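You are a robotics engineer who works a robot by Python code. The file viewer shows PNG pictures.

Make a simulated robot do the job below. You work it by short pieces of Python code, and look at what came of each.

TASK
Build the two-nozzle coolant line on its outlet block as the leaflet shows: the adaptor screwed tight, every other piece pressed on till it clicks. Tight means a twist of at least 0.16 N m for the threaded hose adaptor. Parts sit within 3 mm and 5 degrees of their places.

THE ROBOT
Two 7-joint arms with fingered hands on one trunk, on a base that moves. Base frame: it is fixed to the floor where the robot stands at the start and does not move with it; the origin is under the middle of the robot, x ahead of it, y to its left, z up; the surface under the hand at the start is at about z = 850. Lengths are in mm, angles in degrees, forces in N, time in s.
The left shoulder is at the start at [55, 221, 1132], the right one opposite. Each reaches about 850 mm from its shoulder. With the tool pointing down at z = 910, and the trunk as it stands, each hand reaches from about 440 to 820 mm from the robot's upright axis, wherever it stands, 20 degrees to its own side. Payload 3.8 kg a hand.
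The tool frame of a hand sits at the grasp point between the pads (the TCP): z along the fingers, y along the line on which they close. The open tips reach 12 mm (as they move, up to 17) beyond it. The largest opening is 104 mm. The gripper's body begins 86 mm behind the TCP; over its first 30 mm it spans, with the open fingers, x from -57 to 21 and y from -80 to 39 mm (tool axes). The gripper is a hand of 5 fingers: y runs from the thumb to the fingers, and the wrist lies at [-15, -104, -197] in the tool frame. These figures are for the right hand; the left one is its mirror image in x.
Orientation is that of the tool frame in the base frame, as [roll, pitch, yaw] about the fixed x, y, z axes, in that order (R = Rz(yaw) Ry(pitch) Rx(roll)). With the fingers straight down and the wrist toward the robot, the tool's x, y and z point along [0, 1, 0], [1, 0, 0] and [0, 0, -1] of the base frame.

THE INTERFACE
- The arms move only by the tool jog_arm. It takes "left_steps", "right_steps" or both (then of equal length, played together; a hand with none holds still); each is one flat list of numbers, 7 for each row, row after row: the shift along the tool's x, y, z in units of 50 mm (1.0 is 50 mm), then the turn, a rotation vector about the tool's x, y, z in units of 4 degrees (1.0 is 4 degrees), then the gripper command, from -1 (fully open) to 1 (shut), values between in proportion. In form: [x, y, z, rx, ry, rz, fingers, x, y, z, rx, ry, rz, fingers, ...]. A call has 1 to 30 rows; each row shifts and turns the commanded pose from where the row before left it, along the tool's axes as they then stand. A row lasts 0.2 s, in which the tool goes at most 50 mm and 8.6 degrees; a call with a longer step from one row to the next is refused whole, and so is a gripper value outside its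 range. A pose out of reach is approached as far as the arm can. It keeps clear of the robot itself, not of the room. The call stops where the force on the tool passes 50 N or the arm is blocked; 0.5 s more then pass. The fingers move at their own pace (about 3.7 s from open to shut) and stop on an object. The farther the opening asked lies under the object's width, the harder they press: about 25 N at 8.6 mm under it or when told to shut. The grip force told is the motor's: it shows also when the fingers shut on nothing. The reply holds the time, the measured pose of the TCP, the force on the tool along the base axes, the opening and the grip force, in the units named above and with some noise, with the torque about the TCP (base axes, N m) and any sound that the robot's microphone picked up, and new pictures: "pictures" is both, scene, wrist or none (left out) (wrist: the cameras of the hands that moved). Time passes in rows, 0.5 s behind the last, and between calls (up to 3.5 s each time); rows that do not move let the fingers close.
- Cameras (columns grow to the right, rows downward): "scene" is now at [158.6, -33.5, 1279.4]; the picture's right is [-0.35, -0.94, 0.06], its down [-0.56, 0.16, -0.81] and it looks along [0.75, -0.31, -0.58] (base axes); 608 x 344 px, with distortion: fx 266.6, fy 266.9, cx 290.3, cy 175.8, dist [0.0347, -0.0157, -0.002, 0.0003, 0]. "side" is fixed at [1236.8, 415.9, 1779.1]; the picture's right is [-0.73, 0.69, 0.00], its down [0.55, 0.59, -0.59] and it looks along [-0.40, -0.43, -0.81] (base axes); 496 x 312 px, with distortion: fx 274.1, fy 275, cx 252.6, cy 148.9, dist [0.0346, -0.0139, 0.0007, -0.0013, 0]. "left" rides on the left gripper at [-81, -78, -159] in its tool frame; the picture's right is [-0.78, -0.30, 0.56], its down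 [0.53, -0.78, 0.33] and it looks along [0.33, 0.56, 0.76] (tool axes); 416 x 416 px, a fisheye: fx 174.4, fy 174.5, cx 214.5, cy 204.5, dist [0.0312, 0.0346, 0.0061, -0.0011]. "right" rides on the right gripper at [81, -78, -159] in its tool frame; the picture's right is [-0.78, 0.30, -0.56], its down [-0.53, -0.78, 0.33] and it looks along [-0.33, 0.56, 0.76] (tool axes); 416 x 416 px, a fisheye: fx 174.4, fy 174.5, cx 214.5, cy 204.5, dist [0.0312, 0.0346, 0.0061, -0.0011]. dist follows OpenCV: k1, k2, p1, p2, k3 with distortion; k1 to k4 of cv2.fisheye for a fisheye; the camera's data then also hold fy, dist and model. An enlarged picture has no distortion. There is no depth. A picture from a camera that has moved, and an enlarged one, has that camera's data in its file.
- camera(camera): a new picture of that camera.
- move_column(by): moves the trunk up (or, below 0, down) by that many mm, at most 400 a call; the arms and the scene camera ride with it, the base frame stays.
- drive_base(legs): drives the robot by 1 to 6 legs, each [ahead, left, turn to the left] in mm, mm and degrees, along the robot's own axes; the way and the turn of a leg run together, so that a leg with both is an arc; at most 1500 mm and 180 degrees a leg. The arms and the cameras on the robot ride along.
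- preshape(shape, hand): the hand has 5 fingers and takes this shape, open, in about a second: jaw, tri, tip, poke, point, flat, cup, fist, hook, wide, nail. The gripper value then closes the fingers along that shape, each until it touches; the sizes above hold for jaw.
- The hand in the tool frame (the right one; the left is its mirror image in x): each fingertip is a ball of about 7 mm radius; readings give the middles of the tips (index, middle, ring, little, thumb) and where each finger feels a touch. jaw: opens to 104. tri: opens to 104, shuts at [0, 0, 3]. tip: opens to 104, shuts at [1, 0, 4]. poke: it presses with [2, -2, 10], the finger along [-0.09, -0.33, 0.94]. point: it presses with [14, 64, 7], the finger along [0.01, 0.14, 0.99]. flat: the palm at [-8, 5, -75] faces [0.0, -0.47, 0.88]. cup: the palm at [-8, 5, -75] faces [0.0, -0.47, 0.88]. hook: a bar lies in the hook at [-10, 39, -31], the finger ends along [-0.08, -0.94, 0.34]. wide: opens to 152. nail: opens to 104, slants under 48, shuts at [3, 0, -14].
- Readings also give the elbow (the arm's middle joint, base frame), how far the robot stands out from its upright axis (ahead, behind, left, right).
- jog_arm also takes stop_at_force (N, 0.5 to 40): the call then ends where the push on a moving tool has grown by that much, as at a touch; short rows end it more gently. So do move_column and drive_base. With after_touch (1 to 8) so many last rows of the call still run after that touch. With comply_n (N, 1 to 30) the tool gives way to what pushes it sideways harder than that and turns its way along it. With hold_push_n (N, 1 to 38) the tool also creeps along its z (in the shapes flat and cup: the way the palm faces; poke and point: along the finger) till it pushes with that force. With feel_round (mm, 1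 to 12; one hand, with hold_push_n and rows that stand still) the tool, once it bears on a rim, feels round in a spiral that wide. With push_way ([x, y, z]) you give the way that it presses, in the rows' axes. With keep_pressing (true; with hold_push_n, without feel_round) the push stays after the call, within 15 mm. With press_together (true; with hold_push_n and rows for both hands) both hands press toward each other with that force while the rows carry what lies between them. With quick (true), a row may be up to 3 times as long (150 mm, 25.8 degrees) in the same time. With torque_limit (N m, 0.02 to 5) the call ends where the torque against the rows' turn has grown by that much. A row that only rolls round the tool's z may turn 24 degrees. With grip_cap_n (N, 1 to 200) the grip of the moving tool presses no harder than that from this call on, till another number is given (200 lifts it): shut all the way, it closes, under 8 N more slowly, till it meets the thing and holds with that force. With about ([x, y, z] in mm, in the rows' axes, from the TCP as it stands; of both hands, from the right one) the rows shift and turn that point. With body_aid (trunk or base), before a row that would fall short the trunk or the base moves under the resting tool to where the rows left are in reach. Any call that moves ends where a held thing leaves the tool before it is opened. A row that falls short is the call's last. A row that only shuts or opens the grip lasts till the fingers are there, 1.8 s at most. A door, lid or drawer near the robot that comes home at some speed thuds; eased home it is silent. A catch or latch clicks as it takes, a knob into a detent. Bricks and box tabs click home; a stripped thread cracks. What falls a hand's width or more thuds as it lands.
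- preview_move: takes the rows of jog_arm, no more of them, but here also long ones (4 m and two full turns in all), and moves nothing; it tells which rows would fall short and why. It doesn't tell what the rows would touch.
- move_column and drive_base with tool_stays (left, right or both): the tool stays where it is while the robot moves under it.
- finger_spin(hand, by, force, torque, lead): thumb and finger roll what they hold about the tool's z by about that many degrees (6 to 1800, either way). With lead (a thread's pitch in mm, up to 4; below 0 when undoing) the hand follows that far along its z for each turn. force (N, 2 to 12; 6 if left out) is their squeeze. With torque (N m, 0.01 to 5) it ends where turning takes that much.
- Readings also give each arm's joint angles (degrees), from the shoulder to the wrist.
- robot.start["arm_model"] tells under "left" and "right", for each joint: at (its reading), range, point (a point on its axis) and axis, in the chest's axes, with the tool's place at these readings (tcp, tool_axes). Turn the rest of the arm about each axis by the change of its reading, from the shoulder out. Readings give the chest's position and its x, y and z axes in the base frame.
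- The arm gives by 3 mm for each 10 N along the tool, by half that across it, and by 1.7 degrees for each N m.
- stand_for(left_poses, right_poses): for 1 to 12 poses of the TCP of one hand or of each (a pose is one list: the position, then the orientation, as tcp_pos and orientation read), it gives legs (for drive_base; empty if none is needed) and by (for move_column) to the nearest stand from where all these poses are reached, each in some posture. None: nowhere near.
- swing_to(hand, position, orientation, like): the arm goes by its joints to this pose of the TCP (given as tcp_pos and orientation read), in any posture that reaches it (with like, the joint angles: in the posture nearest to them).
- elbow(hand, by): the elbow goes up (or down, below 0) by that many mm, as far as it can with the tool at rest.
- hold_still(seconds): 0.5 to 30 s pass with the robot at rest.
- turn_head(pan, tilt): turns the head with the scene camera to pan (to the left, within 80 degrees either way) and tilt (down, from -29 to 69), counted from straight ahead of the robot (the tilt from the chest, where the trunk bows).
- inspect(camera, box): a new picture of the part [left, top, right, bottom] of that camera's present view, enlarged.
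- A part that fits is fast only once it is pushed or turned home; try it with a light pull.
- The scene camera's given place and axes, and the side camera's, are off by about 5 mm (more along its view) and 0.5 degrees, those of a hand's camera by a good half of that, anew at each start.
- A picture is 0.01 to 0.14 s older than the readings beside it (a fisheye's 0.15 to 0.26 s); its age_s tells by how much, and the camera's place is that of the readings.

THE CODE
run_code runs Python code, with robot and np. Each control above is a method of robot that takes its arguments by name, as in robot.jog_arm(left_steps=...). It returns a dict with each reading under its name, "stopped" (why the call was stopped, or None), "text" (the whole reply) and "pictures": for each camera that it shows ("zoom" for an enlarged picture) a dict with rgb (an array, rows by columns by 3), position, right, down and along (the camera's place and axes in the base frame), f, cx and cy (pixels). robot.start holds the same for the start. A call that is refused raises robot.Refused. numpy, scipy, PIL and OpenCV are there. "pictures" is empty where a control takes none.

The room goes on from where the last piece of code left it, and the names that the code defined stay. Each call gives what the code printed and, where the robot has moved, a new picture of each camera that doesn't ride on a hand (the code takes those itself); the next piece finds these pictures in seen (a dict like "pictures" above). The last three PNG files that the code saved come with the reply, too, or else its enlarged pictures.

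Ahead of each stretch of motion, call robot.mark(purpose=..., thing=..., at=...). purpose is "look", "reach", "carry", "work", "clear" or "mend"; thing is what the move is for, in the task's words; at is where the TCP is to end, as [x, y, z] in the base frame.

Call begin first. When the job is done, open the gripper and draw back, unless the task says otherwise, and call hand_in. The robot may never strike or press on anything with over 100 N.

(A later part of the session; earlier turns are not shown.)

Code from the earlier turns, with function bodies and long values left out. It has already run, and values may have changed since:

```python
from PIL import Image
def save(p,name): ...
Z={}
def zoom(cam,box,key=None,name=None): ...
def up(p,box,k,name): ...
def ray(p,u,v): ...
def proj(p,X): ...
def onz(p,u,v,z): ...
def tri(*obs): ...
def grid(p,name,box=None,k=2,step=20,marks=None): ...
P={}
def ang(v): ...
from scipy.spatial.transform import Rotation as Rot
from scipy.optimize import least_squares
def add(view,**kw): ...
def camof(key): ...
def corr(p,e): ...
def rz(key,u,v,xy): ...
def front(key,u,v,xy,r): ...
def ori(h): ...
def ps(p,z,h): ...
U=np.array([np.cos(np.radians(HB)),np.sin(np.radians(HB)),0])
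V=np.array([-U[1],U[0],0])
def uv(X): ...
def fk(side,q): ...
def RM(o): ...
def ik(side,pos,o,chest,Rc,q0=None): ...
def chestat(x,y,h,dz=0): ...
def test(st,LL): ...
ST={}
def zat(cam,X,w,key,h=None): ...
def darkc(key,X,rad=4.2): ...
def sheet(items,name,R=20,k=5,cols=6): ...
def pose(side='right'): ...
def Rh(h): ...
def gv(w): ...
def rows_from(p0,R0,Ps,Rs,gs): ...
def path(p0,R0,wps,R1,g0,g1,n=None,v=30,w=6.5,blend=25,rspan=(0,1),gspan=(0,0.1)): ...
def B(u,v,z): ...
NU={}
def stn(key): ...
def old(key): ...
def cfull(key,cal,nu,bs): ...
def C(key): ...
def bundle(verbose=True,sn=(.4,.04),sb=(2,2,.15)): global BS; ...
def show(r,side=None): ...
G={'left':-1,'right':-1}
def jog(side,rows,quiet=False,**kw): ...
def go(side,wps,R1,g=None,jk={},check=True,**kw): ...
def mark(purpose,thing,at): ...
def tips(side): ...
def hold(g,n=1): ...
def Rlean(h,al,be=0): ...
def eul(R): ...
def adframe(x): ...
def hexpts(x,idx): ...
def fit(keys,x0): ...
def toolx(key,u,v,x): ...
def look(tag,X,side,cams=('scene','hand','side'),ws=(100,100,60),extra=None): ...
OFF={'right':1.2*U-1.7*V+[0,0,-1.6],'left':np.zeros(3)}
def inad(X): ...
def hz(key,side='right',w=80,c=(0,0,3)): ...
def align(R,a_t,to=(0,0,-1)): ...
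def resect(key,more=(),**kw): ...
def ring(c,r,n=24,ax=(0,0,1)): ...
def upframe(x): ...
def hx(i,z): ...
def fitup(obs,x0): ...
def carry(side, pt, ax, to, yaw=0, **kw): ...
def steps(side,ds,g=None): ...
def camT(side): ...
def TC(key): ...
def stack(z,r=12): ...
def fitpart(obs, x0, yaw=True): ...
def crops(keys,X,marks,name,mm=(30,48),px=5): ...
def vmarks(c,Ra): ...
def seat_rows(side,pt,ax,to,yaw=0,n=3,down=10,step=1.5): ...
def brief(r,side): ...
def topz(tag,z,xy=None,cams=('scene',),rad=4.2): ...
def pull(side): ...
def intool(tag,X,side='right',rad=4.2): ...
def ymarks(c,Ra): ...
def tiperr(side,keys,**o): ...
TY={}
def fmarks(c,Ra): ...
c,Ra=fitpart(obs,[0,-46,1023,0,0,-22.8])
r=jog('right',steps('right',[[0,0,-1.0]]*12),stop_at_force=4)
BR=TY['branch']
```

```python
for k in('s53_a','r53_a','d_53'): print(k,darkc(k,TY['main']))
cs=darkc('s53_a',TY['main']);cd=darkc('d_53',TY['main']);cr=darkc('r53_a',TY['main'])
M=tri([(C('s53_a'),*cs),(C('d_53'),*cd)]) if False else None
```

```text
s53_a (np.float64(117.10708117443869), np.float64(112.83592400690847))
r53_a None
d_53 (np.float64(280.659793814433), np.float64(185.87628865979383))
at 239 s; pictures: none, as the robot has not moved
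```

```python
M,e=tri((C('s53_a'),*cs),(C('d_53'),*cd));print(uv(M),M,e)
print(proj(C('r53_a'),[M,P['p_nr'],P['b_nr']]))
resect('r53_a',p_nr=(82,304),b_nr=(54,243),more=[('r53_a',M,(153.5,17))])
def fitcup(obs,x0):
    Q={o[1]:C(o[1]) for o in obs};T=np.linspace(0,2*np.pi,721)
    def f(x):
        c=B(*x[:3]);r=[]
        for t,k,m,u,v in obs:
            q=Q[k];sc=q['f']/((c-q['position'])@q['along'])
            if t=='r':
                pts=proj(q,c+np.stack([x[3]*np.cos(T),x[3]*np.sin(T),0*T-m*x[4]],1));i=np.linalg.norm(pts[:-1]-[u,v],axis=1).argmin();d=pts[i+1]-pts[i];e=np.array([u,v])-pts[i];r.append((d[0]*e[1]-d[1]*e[0])/np.linalg.norm(d))
            else:
                o,d=ray(q,u,v);n=np.cross(d,[0,0,1]);n/=np.linalg.norm(n);r.append((abs((c-o)@n)-x[3])*sc)
        return r
    s=least_squares(f,x0);print(s.x,np.round(s.fun,1));return s.x
oc=[('r','s53_a',0,*p) for p in[(250,228),(260,246.5),(297,261),(330,249)]]+[('r','s53_a',1,*p) for p in[(246,303),(285,319),(310,314),(321,300)]]+[('c','s53_a',0,327,275),('c','s53_a',0,333.5,250)]
oc+=[('r','r53_a',1,*p) for p in[(111.5,231),(120,255),(147,268),(115,215)]]+[('r','r53_a',0,*p) for p in[(142,210),(147,234),(150,187)]]
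oc+=[('c','d_53',0,229.3,190),('c','d_53',0,228.5,205),('c','d_53',0,264.5,185),('r','d_53',1,232,213),('r','d_53',1,240,216.5)]
xc=fitcup(oc,[0.3,-46,1014,10.5,22])
on=[('p','s53_a',[17.2,0,43.5],333,7),('p','s53_a',[-17.2,0,43.5],350,98),('p','r53_a',[17.2,0,43.5],338,143.5),('p','r53_a',[-17.2,0,43.5],236.5,198),('p','d_53',[-17.2,0,43.5],275,102.3)]
on+=[('r','s53_a',(11.8,0),*p) for p in[(249,203),(255,217),(270,229.5),(290,237.5),(310,240)]]+[('r','r53_a',(11.8,0),*p) for p in[(149.5,205),(153,225),(160,176),(162,240)]]+[('c','d_53',11.8,268,165)]
cN,RN=fitpart(on,[1,-46,1023,0,0,-22.8])
p,R=pose('right');print('in tool',R.T@(cN-p-OFF['right']),R.T@RN[:,2]); print(tips('right'))
crops(['s53_a','r53_a','d_53'],cN+[0,0,10],fmarks(cN,RN)+ring(B(*xc[:3]),xc[3]),'',mm=(30,40))
```

```text
[  -0.52   -0.27 1048.61] [ 601.49 -166.01 1048.61] [0.45615407053313306, 0.45615407053314105]
[[154.34  15.85]
 [-61.44 386.12]
 [-41.97 291.31]]
r53_a [ 27.25  -8.55 -48.76  -4.13  -6.88   6.23] 27.351656925455558
[ -16.22  -40.63 1038.98   18.68   46.6 ] [-15.   -2.1   5.1  -3.7  -4.7 -12.7   4.   21.8 -29.  -28.9   1.2  18.5  27.5 -13.1  15.4  32.7  -7.   15.4  15.7 -20.4  11.8   4.8]
bottom uvz [ -17.35  -46.97 1031.13] tilt to u,v [11.35 -7.  ] yaw -24.6 sd [0.14 0.11 0.14 0.21 0.19 0.28] 
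res [ 27.9  16.6  30.3  -8.8 -27.8 -24.4  -5.6 -33.6  13.4 -22.5  19.2   7.2  -5.3 -11.2 -16.2  13.1  23.8  -6.9  31.4 -10.3]
in tool [ 11.43 -11.14   2.83] [-0.17  0.11 -0.98]
[[ 596.27 -198.05 1033.96]
 [ 599.27 -214.54 1032.94]
 [ 583.6  -240.14 1100.21]
 [ 585.78 -251.82 1104.26]
 [ 567.15 -214.33 1033.05]]
at 239 s; pictures: a.png, b.png, c.png
```

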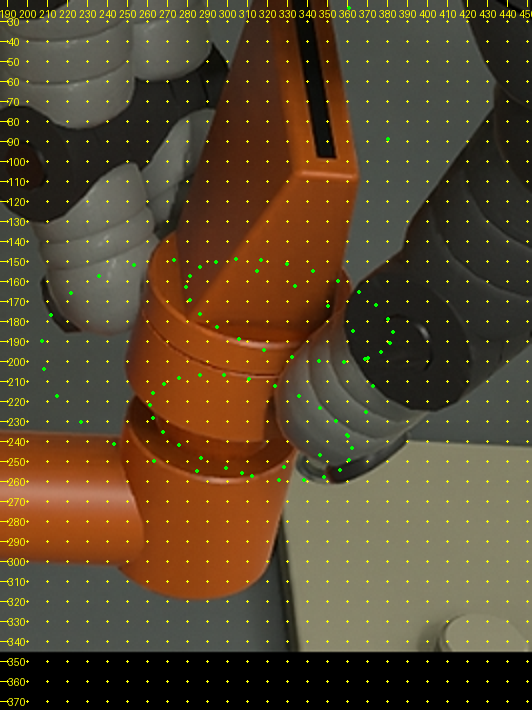

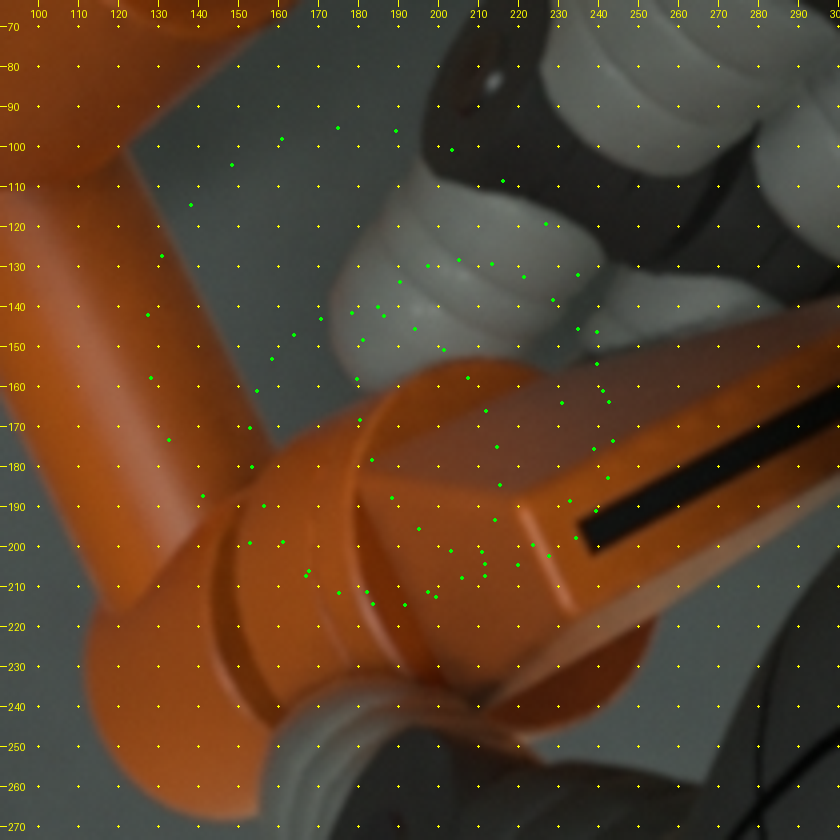

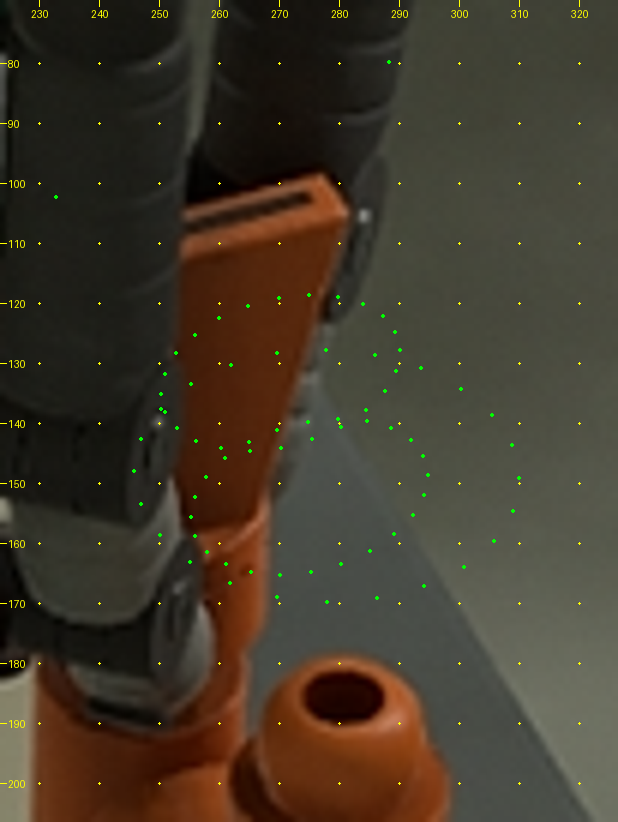

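```python
NU.pop('r53')
print(proj(C('r53_a'),[M,P['p_fr'],P['b_fr']]))
resect('r53_a',p_fr=(82,304),b_fr=(54,243),more=[('r53_a',M,(153.5,17))])
xc=fitcup(oc,[0.3,-46,1014,10.5,22])
cN,RN=fitpart(on,[1,-46,1023,0,0,-22.8])
p,R=pose('right');print('in tool',R.T@(cN-p-OFF['right']),R.T@RN[:,2])
crops(['s53_a','r53_a','d_53'],cN+[0,0,10],fmarks(cN,RN)+ring(B(*xc[:3]),xc[3]),'',mm=(30,40))
```

```text
[[154.34  15.85]
 [ 83.6  305.66]
 [ 55.28 244.49]]
r53_a [ 0.06 -0.61 -1.03 -0.13  0.1  -0.13] 0.2722581617622595
[   0.3   -46.6  1016.46   10.43   19.22] [ 0.  -0.1  0.6 -1.3 -1.3 -0.9  0.1 -0.  -0.4 -0.3  0.4  1.5  1.3 -0.7 -0.4  0.5  0.6 -0.6 -0.2  0.5  1.3  1.2]
bottom uvz [   0.1   -46.54 1023.88] tilt to u,v [ 1.08 -2.29] yaw -22.3 sd [0.16 0.12 0.16 0.19 0.2  0.26] 
res [ 1.2  1.2  0.   0.1 -0.1 -1.4  0.1 -0.5  0.  -1.9  0.4 -0.1 -0.4 -0.4 -0.3 -0.   0.5 -0.2  0.7  0.5]
in tool [0.45 2.49 9.94] [ 0.01  0.02 -1.  ]
at 239 s; pictures: a.png, b.png, c.png
```

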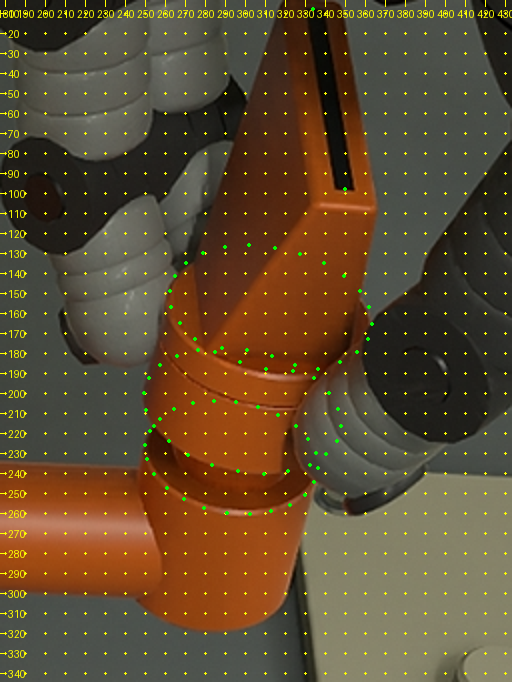

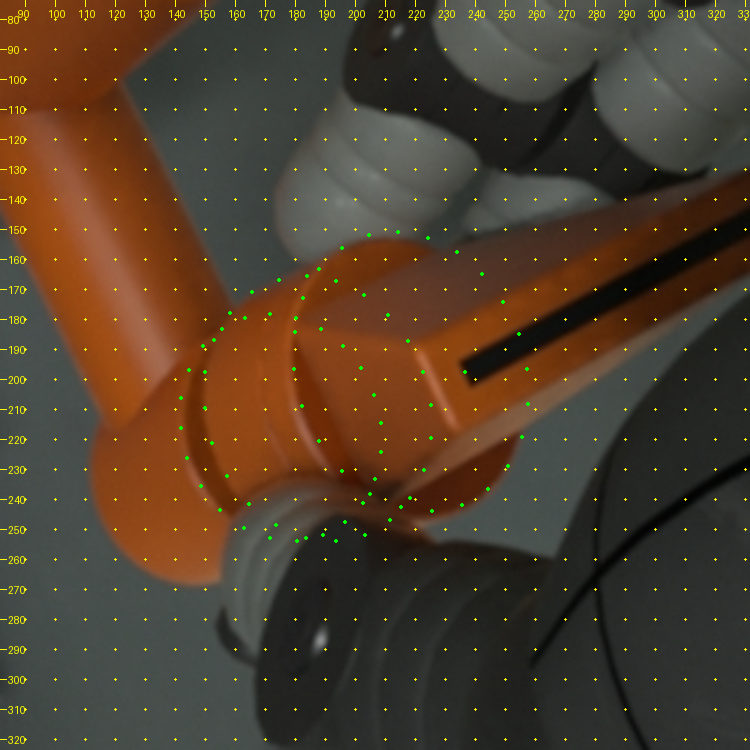

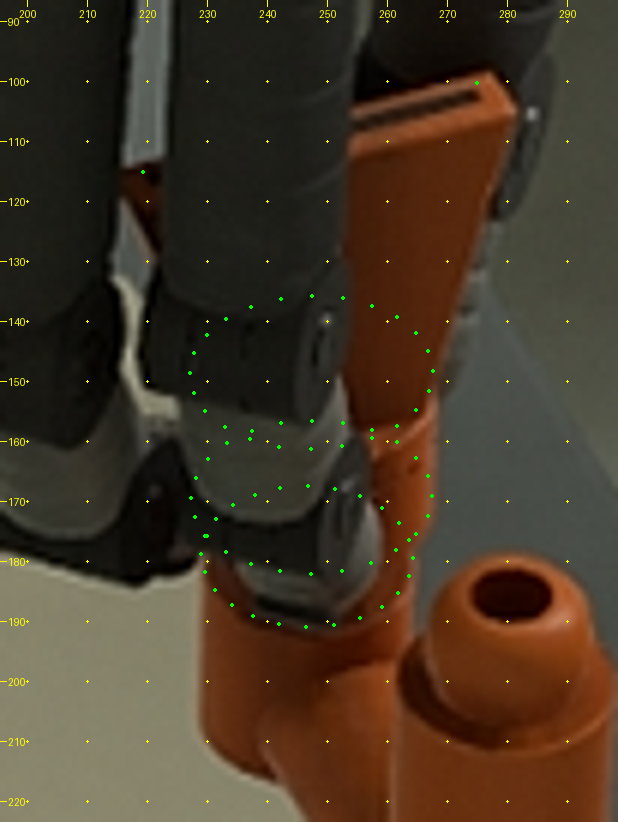

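```python
for k,v in ST.items():
    if 'stopped' in k or 'right' in k or k=='heard': print(k,':',v)
ks=[k for k in Z if k.startswith('r') ][-6:];print(ks)
ims=[]
for k in ks[-4:]:
    q=TC(k)
    mk=ring(np.array([0,2.,13.]),11.8)+ring(np.array([0,2.,-2.]),11.8)+[np.array([0,2.,-30.5])]
    grid(Z[k],'/tmp/t.png',marks=proj(q,mk));ims.append(Image.open('/tmp/t.png').copy())
W=Image.new('RGB',(832*2,832*2))
for i,m in enumerate(ims): W.paste(m,(832*(i%2),832*(i//2)))
W.save('a.png')
```

```text
stopped : stopped in row 5 (right hand): the force on the tool changed by as much as was asked; the commanded pose now lies on the row's line, as far along as the tool got
right_tcp_pos : [581.7, -210.6, 1035.9]
right_orientation : [178.2, -3.0, 106.1]
right_ft_force : [0.4, -0.2, 1.8]
right_wrist_torque : [0.01, -0.02, 0.01]
right_finger_gap : 19.1
right_gripper_force : 12.5
right_shape : tri
right_fingertips : [[7.9, 17.4, 2.9], [-8.8, 15.7, 3.0], [-25.5, -4.3, -65.9], [-37.1, -5.3, -70.6], [0.3, -15.1, 2.4]]
right_joint angles : [86.1, 71.2, -69.2, 128.2, 76.2, -66.1, 33.9]
right_elbow : [245.5, -479.6, 1166.5]
right_mean force : [0.05, 0.27, -0.15]
stopped in row 11 (left hand) : the held thing left the tool; the commanded pose is now the measured one
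right joints allow a turn about the tool's z of : [140.0, -200.0]
right_touch : [[5.9, 12.5, 2.6], [-5.6, 12.4, 2.6], None, None, [-0.1, -9.9, 3.3]]
stopped in row 2 (right hand) : the force on the tool changed by as much as was asked; the commanded pose now lies on the row's line, as far along as the tool got
stopped in row 9 (right hand) : the force on the tool changed by as much as was asked; the commanded pose now lies on the row's line, as far along as the tool got
stopped in row 8 (right hand) : the torque grew by the amount asked; the commanded pose is now the measured one
heard : snap
stopped in row 12 (right hand) : the force on the tool changed by as much as was asked; the commanded pose now lies on the row's line, as far along as the tool got
stopped in row 7 (right hand) : the force on the tool changed by as much as was asked; the commanded pose now lies on the row's line, as far along as the tool got
stopped in row 13 (right hand) : the force on the tool changed by as much as was asked; the commanded pose now lies on the row's line, as far along as the tool got
stopped in row 5 (right hand) : the force on the tool changed by as much as was asked; the commanded pose now lies on the row's line, as far along as the tool got
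stopped in row 14 (right hand) : the force on the tool changed by as much as was asked; the commanded pose now lies on the row's line, as far along as the tool got
stopped in row 6 (right hand) : the force on the tool changed by as much as was asked; the commanded pose now lies on the row's line, as far along as the tool got
stopped in row 10 (right hand) : the force on the tool changed by as much as was asked; the commanded pose now lies on the row's line, as far along as the tool got
['r48_a', 'r49_a', 'r50_a', 'r51_a', 'r52_a', 'r53_a']
at 239 s; pictures: t.png, a.png
```

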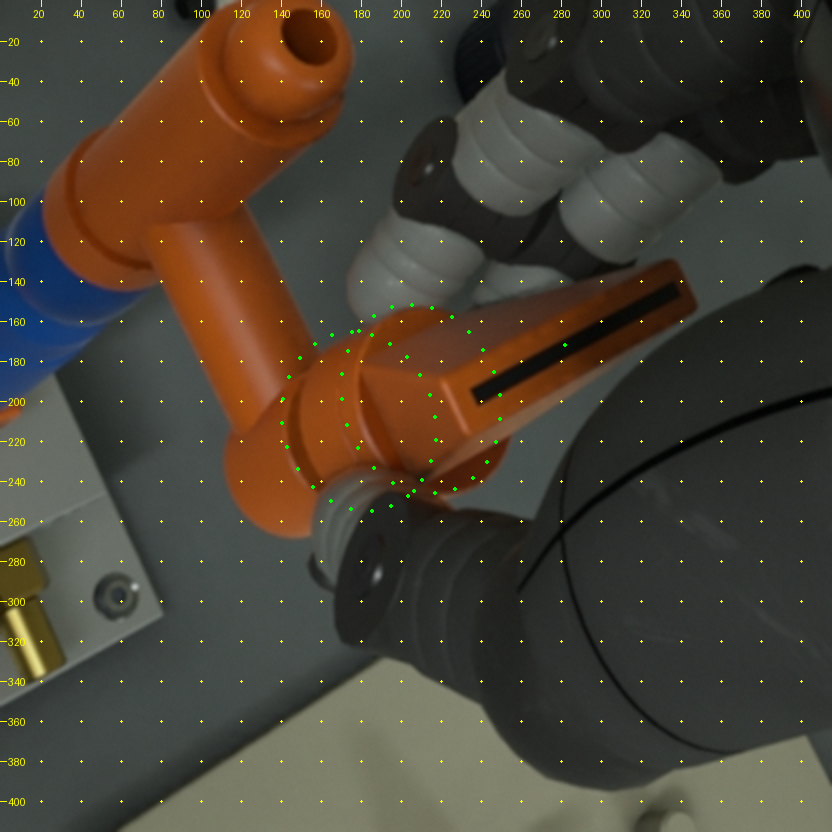

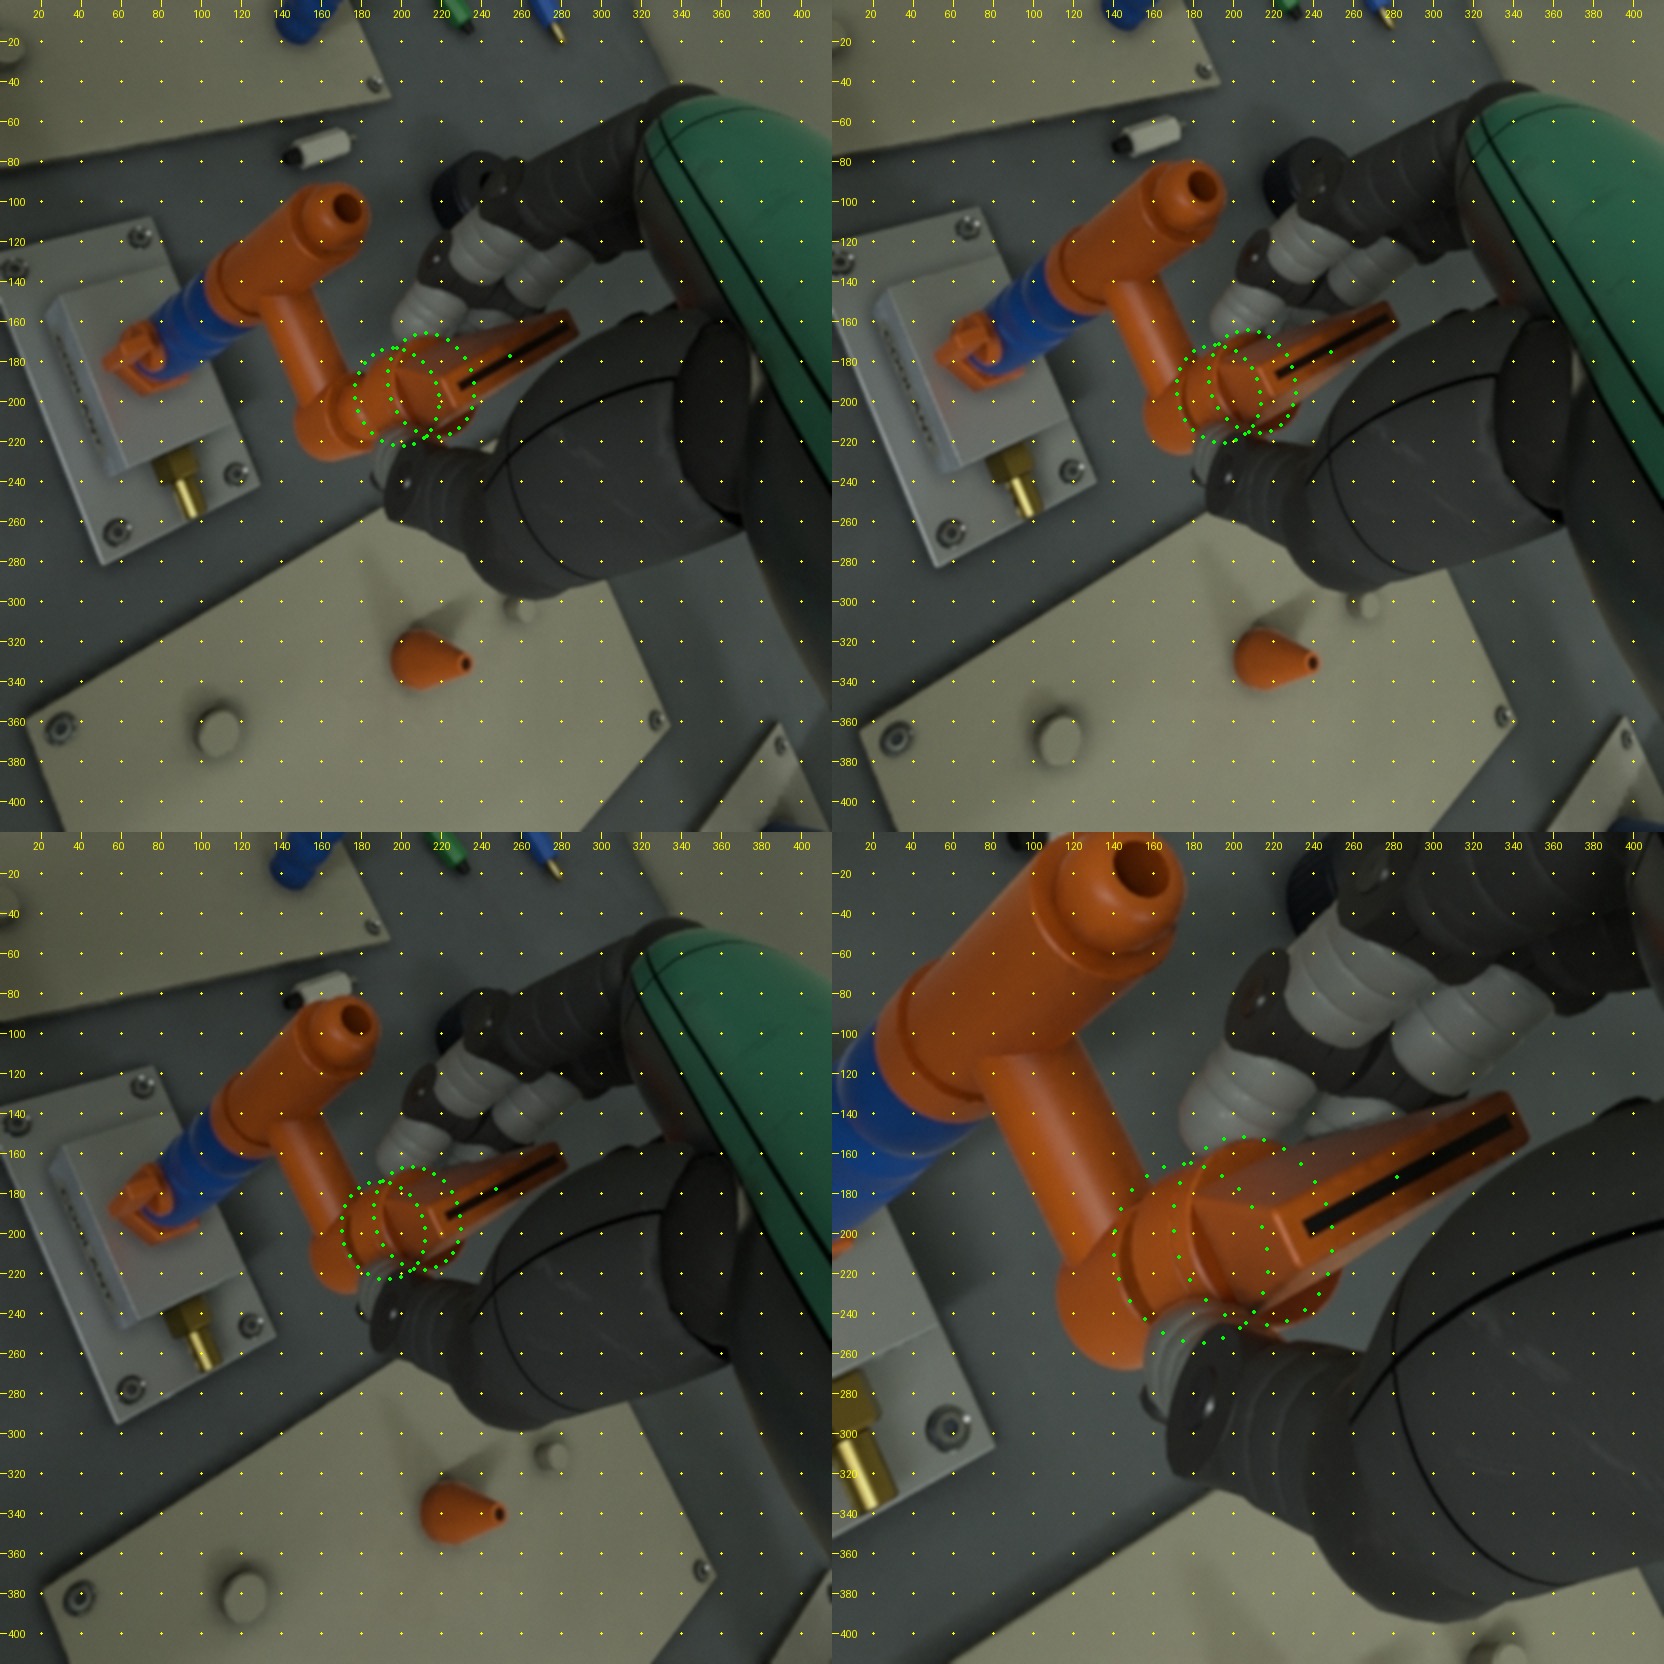

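```python
p,R=pose('right')
to=B(0.3,-46.6,cN[2])
mark('work','flat nozzle',p+[0,0,-7])
rows=seat_rows('right',cN,RN[:,2],to,0,n=2,down=14,step=0.8)
r=jog('right',rows,stop_at_force=9.5,grip_cap_n=15)
look(54,BR+np.array([0,0,8]),'right',ws=(100,90,70))
```

```text
t: 241.6
right_tcp_pos: [583.1, -210.2, 1036.0]
right_orientation: [178.7, -0.5, 106.1]
right_ft_force: [0.0, 0.4, 3.6]
right_wrist_torque: [-0.02, 0.0, -0.01]
right_finger_gap: 17.8
right_gripper_force: 14.7
right_fingertips: [[7.6, 16.5, 3.7], [-8.5, 16.3, 2.9], [-25.5, -4.3, -65.9], [-37.1, -5.3, -70.6], [-0.3, -15.0, 2.8]]
right_touch: [[6.1, 13.2, 4.6], [-5.8, 12.4, 3.8], -, -, [-0.2, -9.9, 2.8]]
right_joint angles: [86.4, 69.9, -69.4, 128.7, 73.7, -68.4, 34.8]
right_elbow: [249.2, -479.1, 1162.2]
right joints allow a turn about the tool's z of: [140.0, -200.0]
chest position: [167.9, 30.7, 1180.8]
stopped in row 13 (right hand): the force on the tool changed by as much as was asked; the commanded pose now lies on the row's line, as far along as the tool got
STOPPED stopped in row 13 (right hand): the force on the tool changed by as much as was asked; the commanded pose now lies on the row's line, as far along as the tool got
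at 242 s; pictures: scene, side, a.png, b.png, c.png
```

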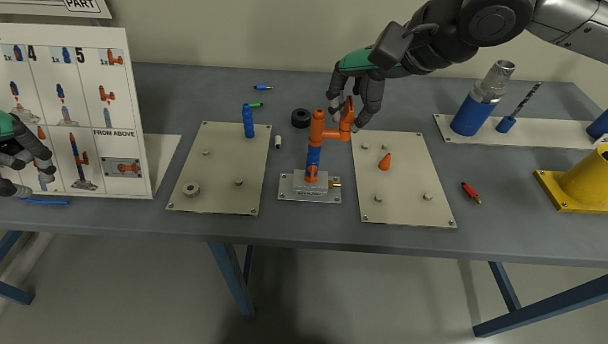

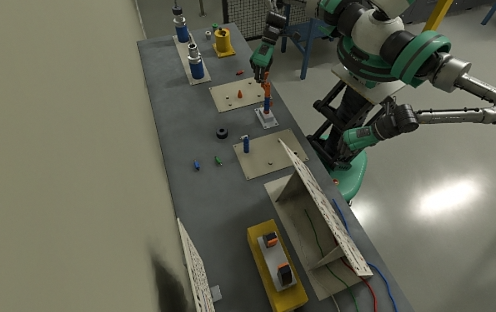

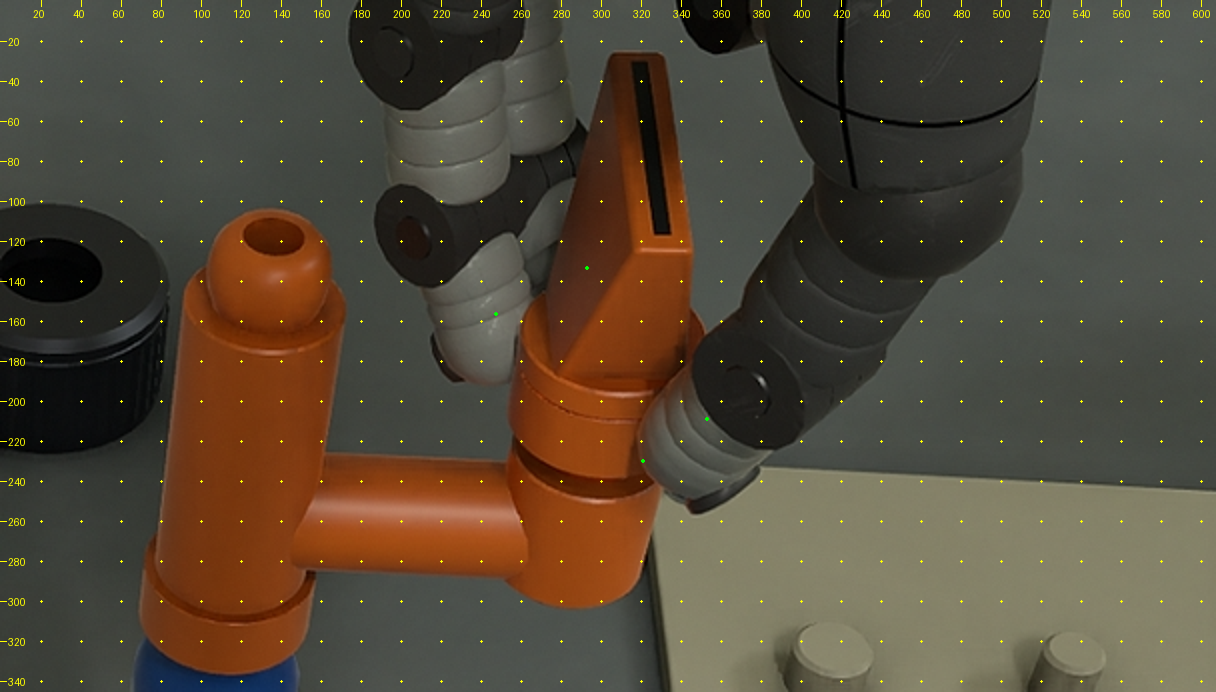

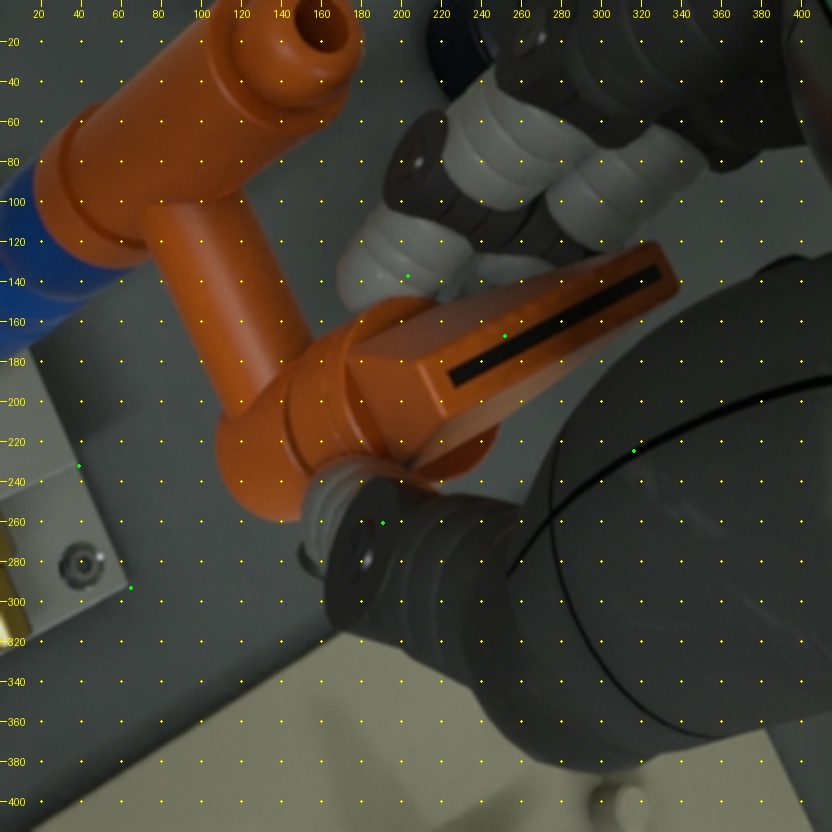

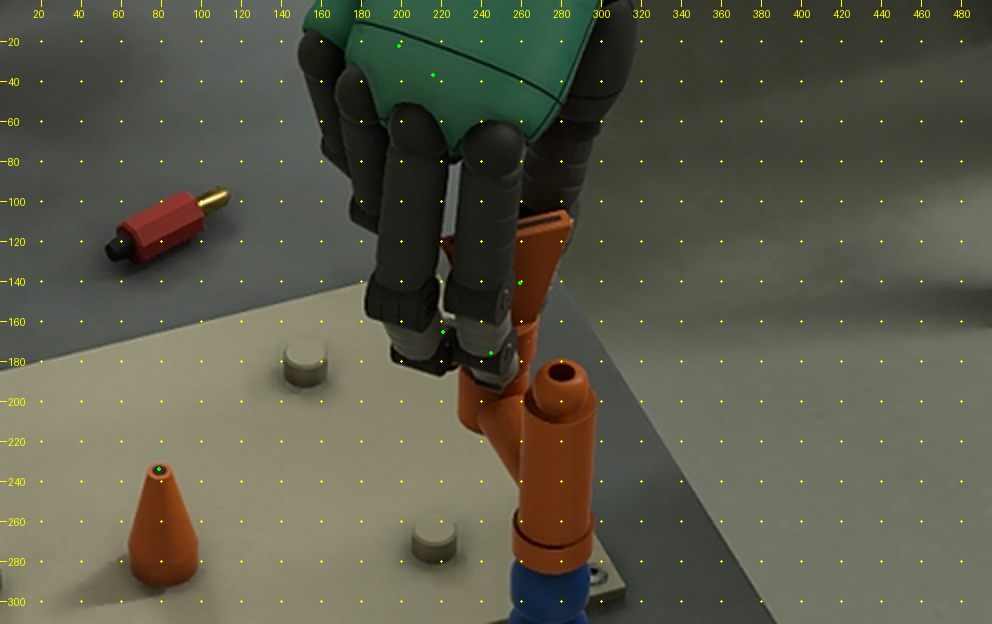

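```python
grid(Z['s54_a'],'a.png',box=(225,140,385,320),k=6,step=10)
grid(Z['r54_a'],'b.png',box=(100,130,270,290),k=6,step=10)
grid(Z['d_54'],'c.png',box=(200,90,310,230),k=7,step=10)
cs=darkc('s54_a',TY['main']);cd=darkc('d_54',TY['main'])
M,e=tri((C('s54_a'),*cs),(C('d_54'),*cd));print(uv(M),e)
```

```text
[  -0.24   -0.4  1048.6 ] [0.48351233662817217, 0.4835123366282237]
at 242 s; pictures: a.png, b.png, c.png
```

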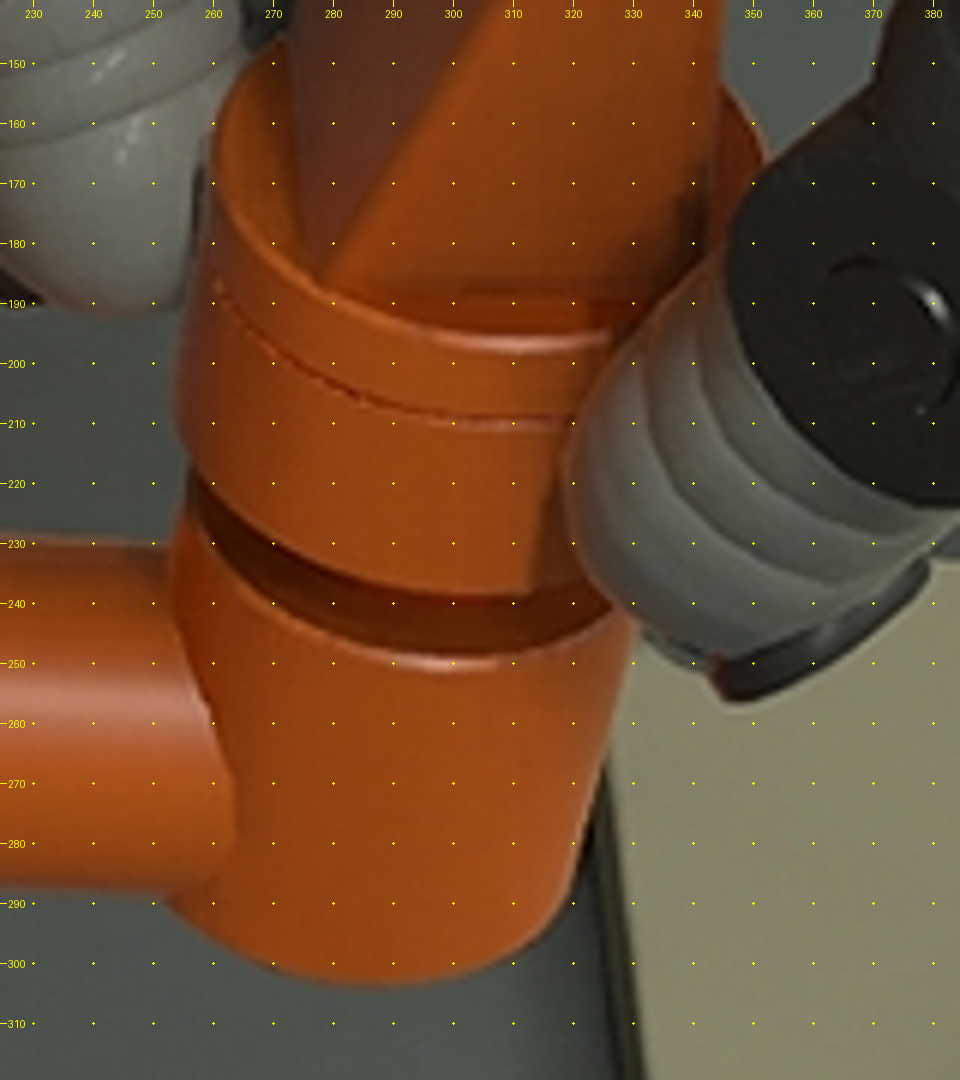

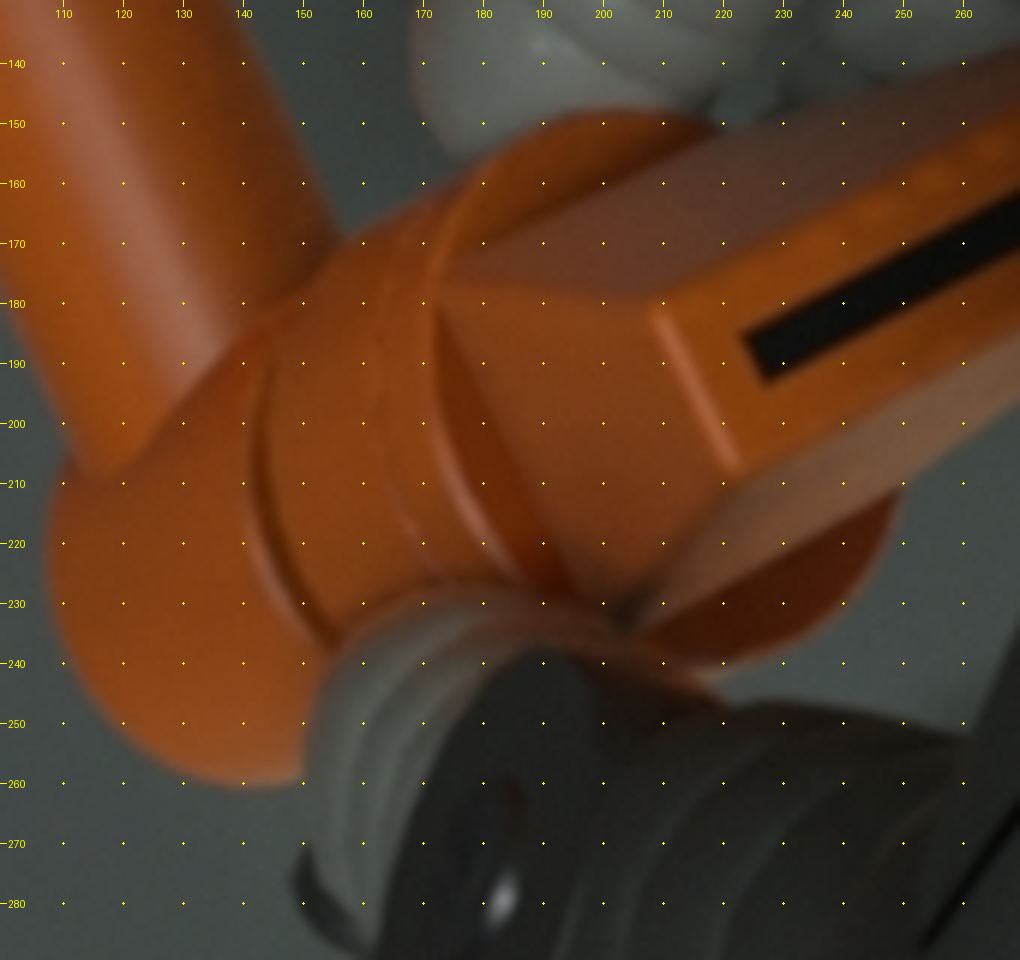

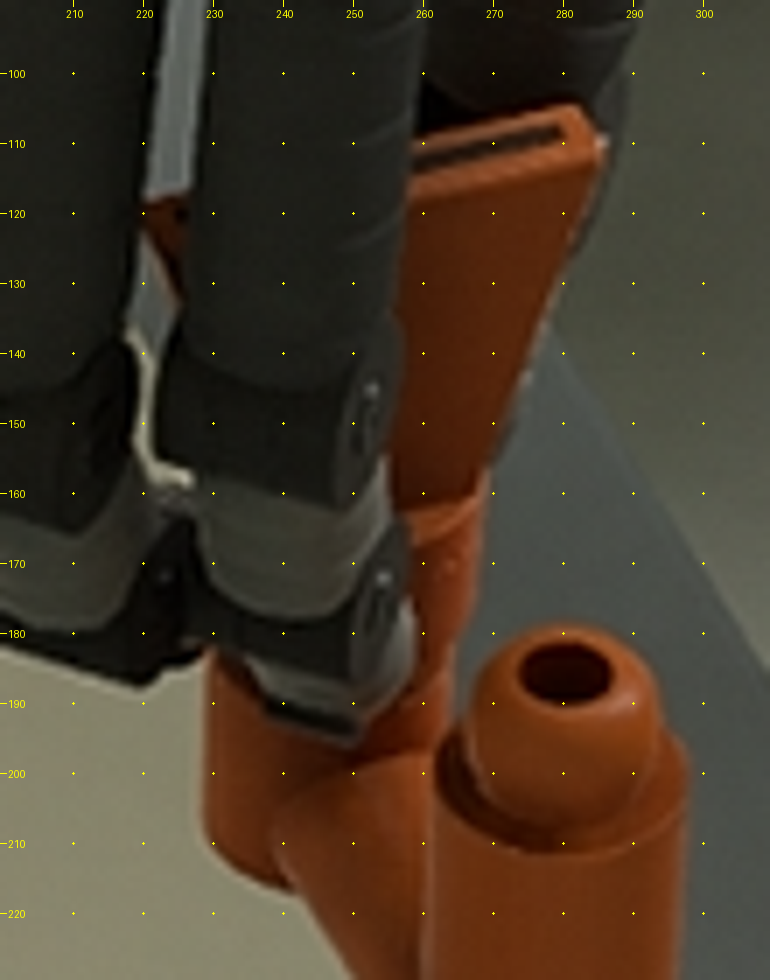

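```python
resect('r54_a',p_fr=(63,292),b_fr=(37.5,231),more=[('r54_a',M,(160,9))])
oc=[('r','s54_a',0,*p) for p in[(255,222),(265,239.5),(298,251),(325,244)]]+[('r','s54_a',1,*p) for p in[(252,290),(286,303.5),(308,299),(319,288)]]+[('c','s54_a',0,325,267),('c','s54_a',0,330,247)]
oc+=[('r','r54_a',1,*p) for p in[(107.5,223),(116,247),(142,260.5),(111,207)]]+[('r','r54_a',0,*p) for p in[(140,205),(146,230)]]
oc+=[('c','d_54',0,229.3,190),('c','d_54',0,228.3,205),('c','d_54',0,264.3,187),('r','d_54',1,232,213.5),('r','d_54',1,240,216.8)]
xc=fitcup(oc,[0.3,-46,1014,10.5,22])
on=[('p','s54_a',[17.2,0,43.5],318.5,30),('p','s54_a',[-17.2,0,43.5],330.5,116.5),('p','r54_a',[17.2,0,43.5],328,134),('p','r54_a',[-17.2,0,43.5],225,189.5),('p','d_54',[-17.2,0,43.5],279.8,108)]
on+=[('r','s54_a',(11.8,0),*p) for p in[(253.5,207),(257,219),(270,230),(290,237.5),(308,238.5)]]+[('r','r54_a',(11.8,0),*p) for p in[(143.5,203),(147.5,222),(156,170.5),(156,236)]]+[('c','d_54',11.8,267.6,170)]
cN,RN=fitpart(on,[1,-46,1023,0,0,-22.8])
p,R=pose('right');print('in tool',R.T@(cN-p-OFF['right']),R.T@RN[:,2])
crops(['s54_a','r54_a','d_54'],cN+[0,0,10],fmarks(cN,RN)+ring(B(*xc[:3]),xc[3]),'',mm=(30,40))
```

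```text
r54_a [-0.22  0.82  0.58 -0.    0.12 -0.07] 0.22369837246966998
[   0.79  -46.66 1016.14   10.48   18.94] [ 0.4  0.3 -0.  -0.3 -0.2 -0.2 -0.2  0.   0.5  0.4 -0.1  0.1 -0.  -0.9 -0.3  0.1 -1.4 -0.9  1.1  1.   1.1]
bottom uvz [   0.04  -46.5  1022.26] tilt to u,v [-1.36  2.  ] yaw -22.4 sd [0.17 0.12 0.17 0.19 0.2  0.27] 
res [-0.3  1.2 -0.1  1.   2.3 -0.9  0.2 -0.3  0.3 -1.6 -0.1  0.4 -0.4 -0.5 -0.6 -0.2  0.1  0.1  0.3 -0.1]
in tool [ 0.93  1.07 11.58] [ 0.05  0.03 -1.  ]
at 242 s; pictures: a.png, b.png, c.png
```

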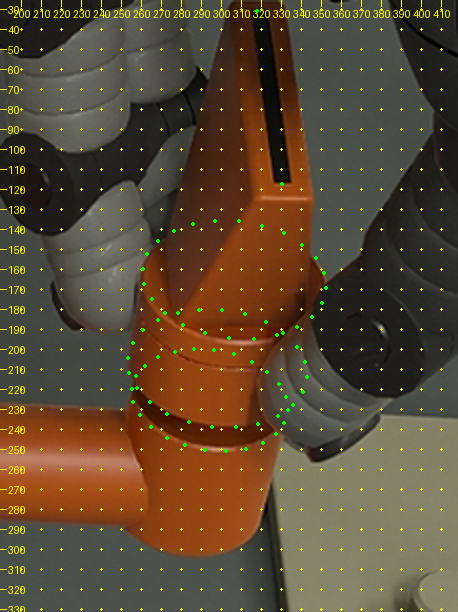

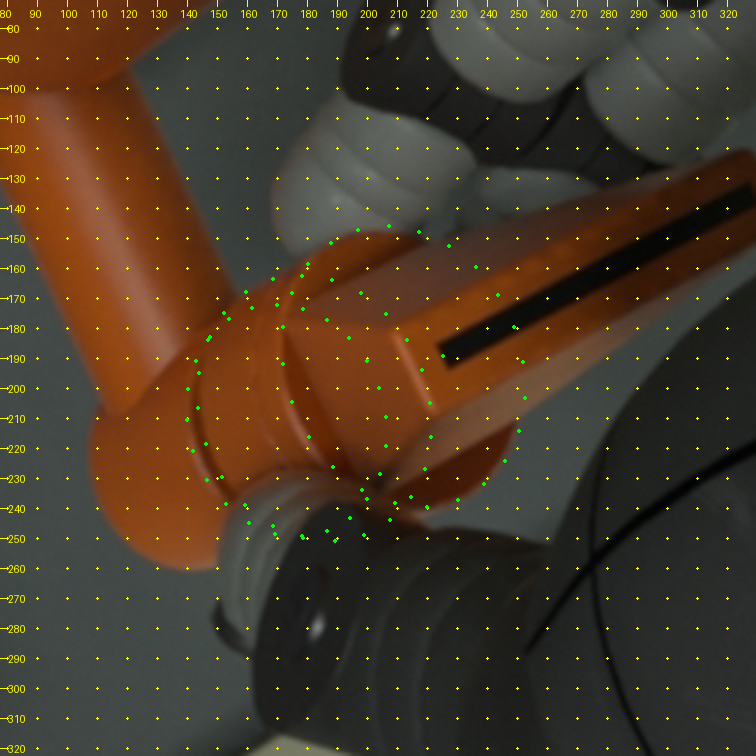

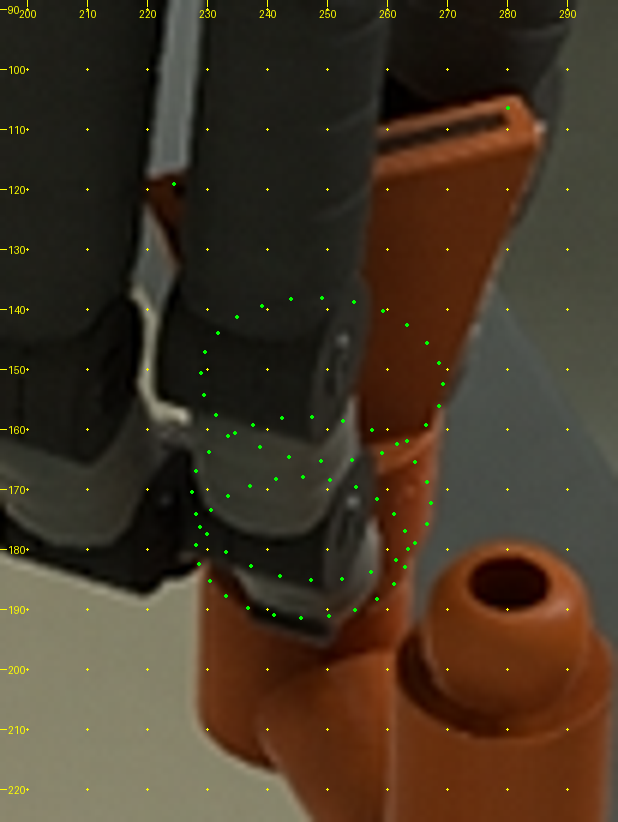

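```python
def rock_rows(side,pt,seq,ang=3.0,sh=0.9):
    p,R=pose(side);Ps=[];Rs=[]
    for a in seq:
        d=a[0]*U+a[1]*V;dR=Rot.from_rotvec(np.cross([0,0,1.],d)*np.radians(ang)).as_matrix()
        Ps.append(pt+sh*d+dR@(p-pt));Rs.append(dR@R)
    return rows_from(p,R,np.array(Ps),np.array(Rs),[G[side]]*len(seq))
d0=np.array([1.36,-2.0]);d0/=np.linalg.norm(d0);e0=np.array([-d0[1],d0[0]])
seq=[0*d0,.25*d0,.5*d0,.75*d0,d0]+[.45*d0+.55*(np.cos(t)*d0+np.sin(t)*e0) for t in np.arange(1,8)*np.pi/4]+[.45*d0]
p,R=pose('right')
r=jog('right',rock_rows('right',cN,seq),hold_push_n=9,push_way=[float(x) for x in R.T@np.array([0,0,-1.])])
look(55,BR+np.array([0,0,8]),'right',ws=(100,90,70))
```

```text
t: 244.7
right_tcp_pos: [581.6, -209.0, 1034.3]
right_orientation: [178.5, -1.7, 106.0]
right_ft_force: [-0.2, 0.0, 9.0]
right_wrist_torque: [0.0, -0.01, 0.01]
right_finger_gap: 18.0
right_gripper_force: 14.9
right_fingertips: [[7.6, 16.5, 3.7], [-8.5, 16.3, 2.9], [-25.5, -4.3, -65.9], [-37.1, -5.3, -70.6], [-0.3, -15.0, 2.8]]
right_touch: [[6.6, 12.9, 4.2], [-6.5, 11.6, 3.2], -, -, [0.2, -9.9, 2.9]]
right_joint angles: [85.3, 70.5, -68.7, 128.4, 74.7, -67.2, 34.1]
right_elbow: [243.6, -476.9, 1159.0]
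right joints allow a turn about the tool's z of: [140.0, -200.0]
chest position: [167.4, 30.0, 1181.1]
at 245 s; pictures: scene, side, a.png, b.png, c.png
```

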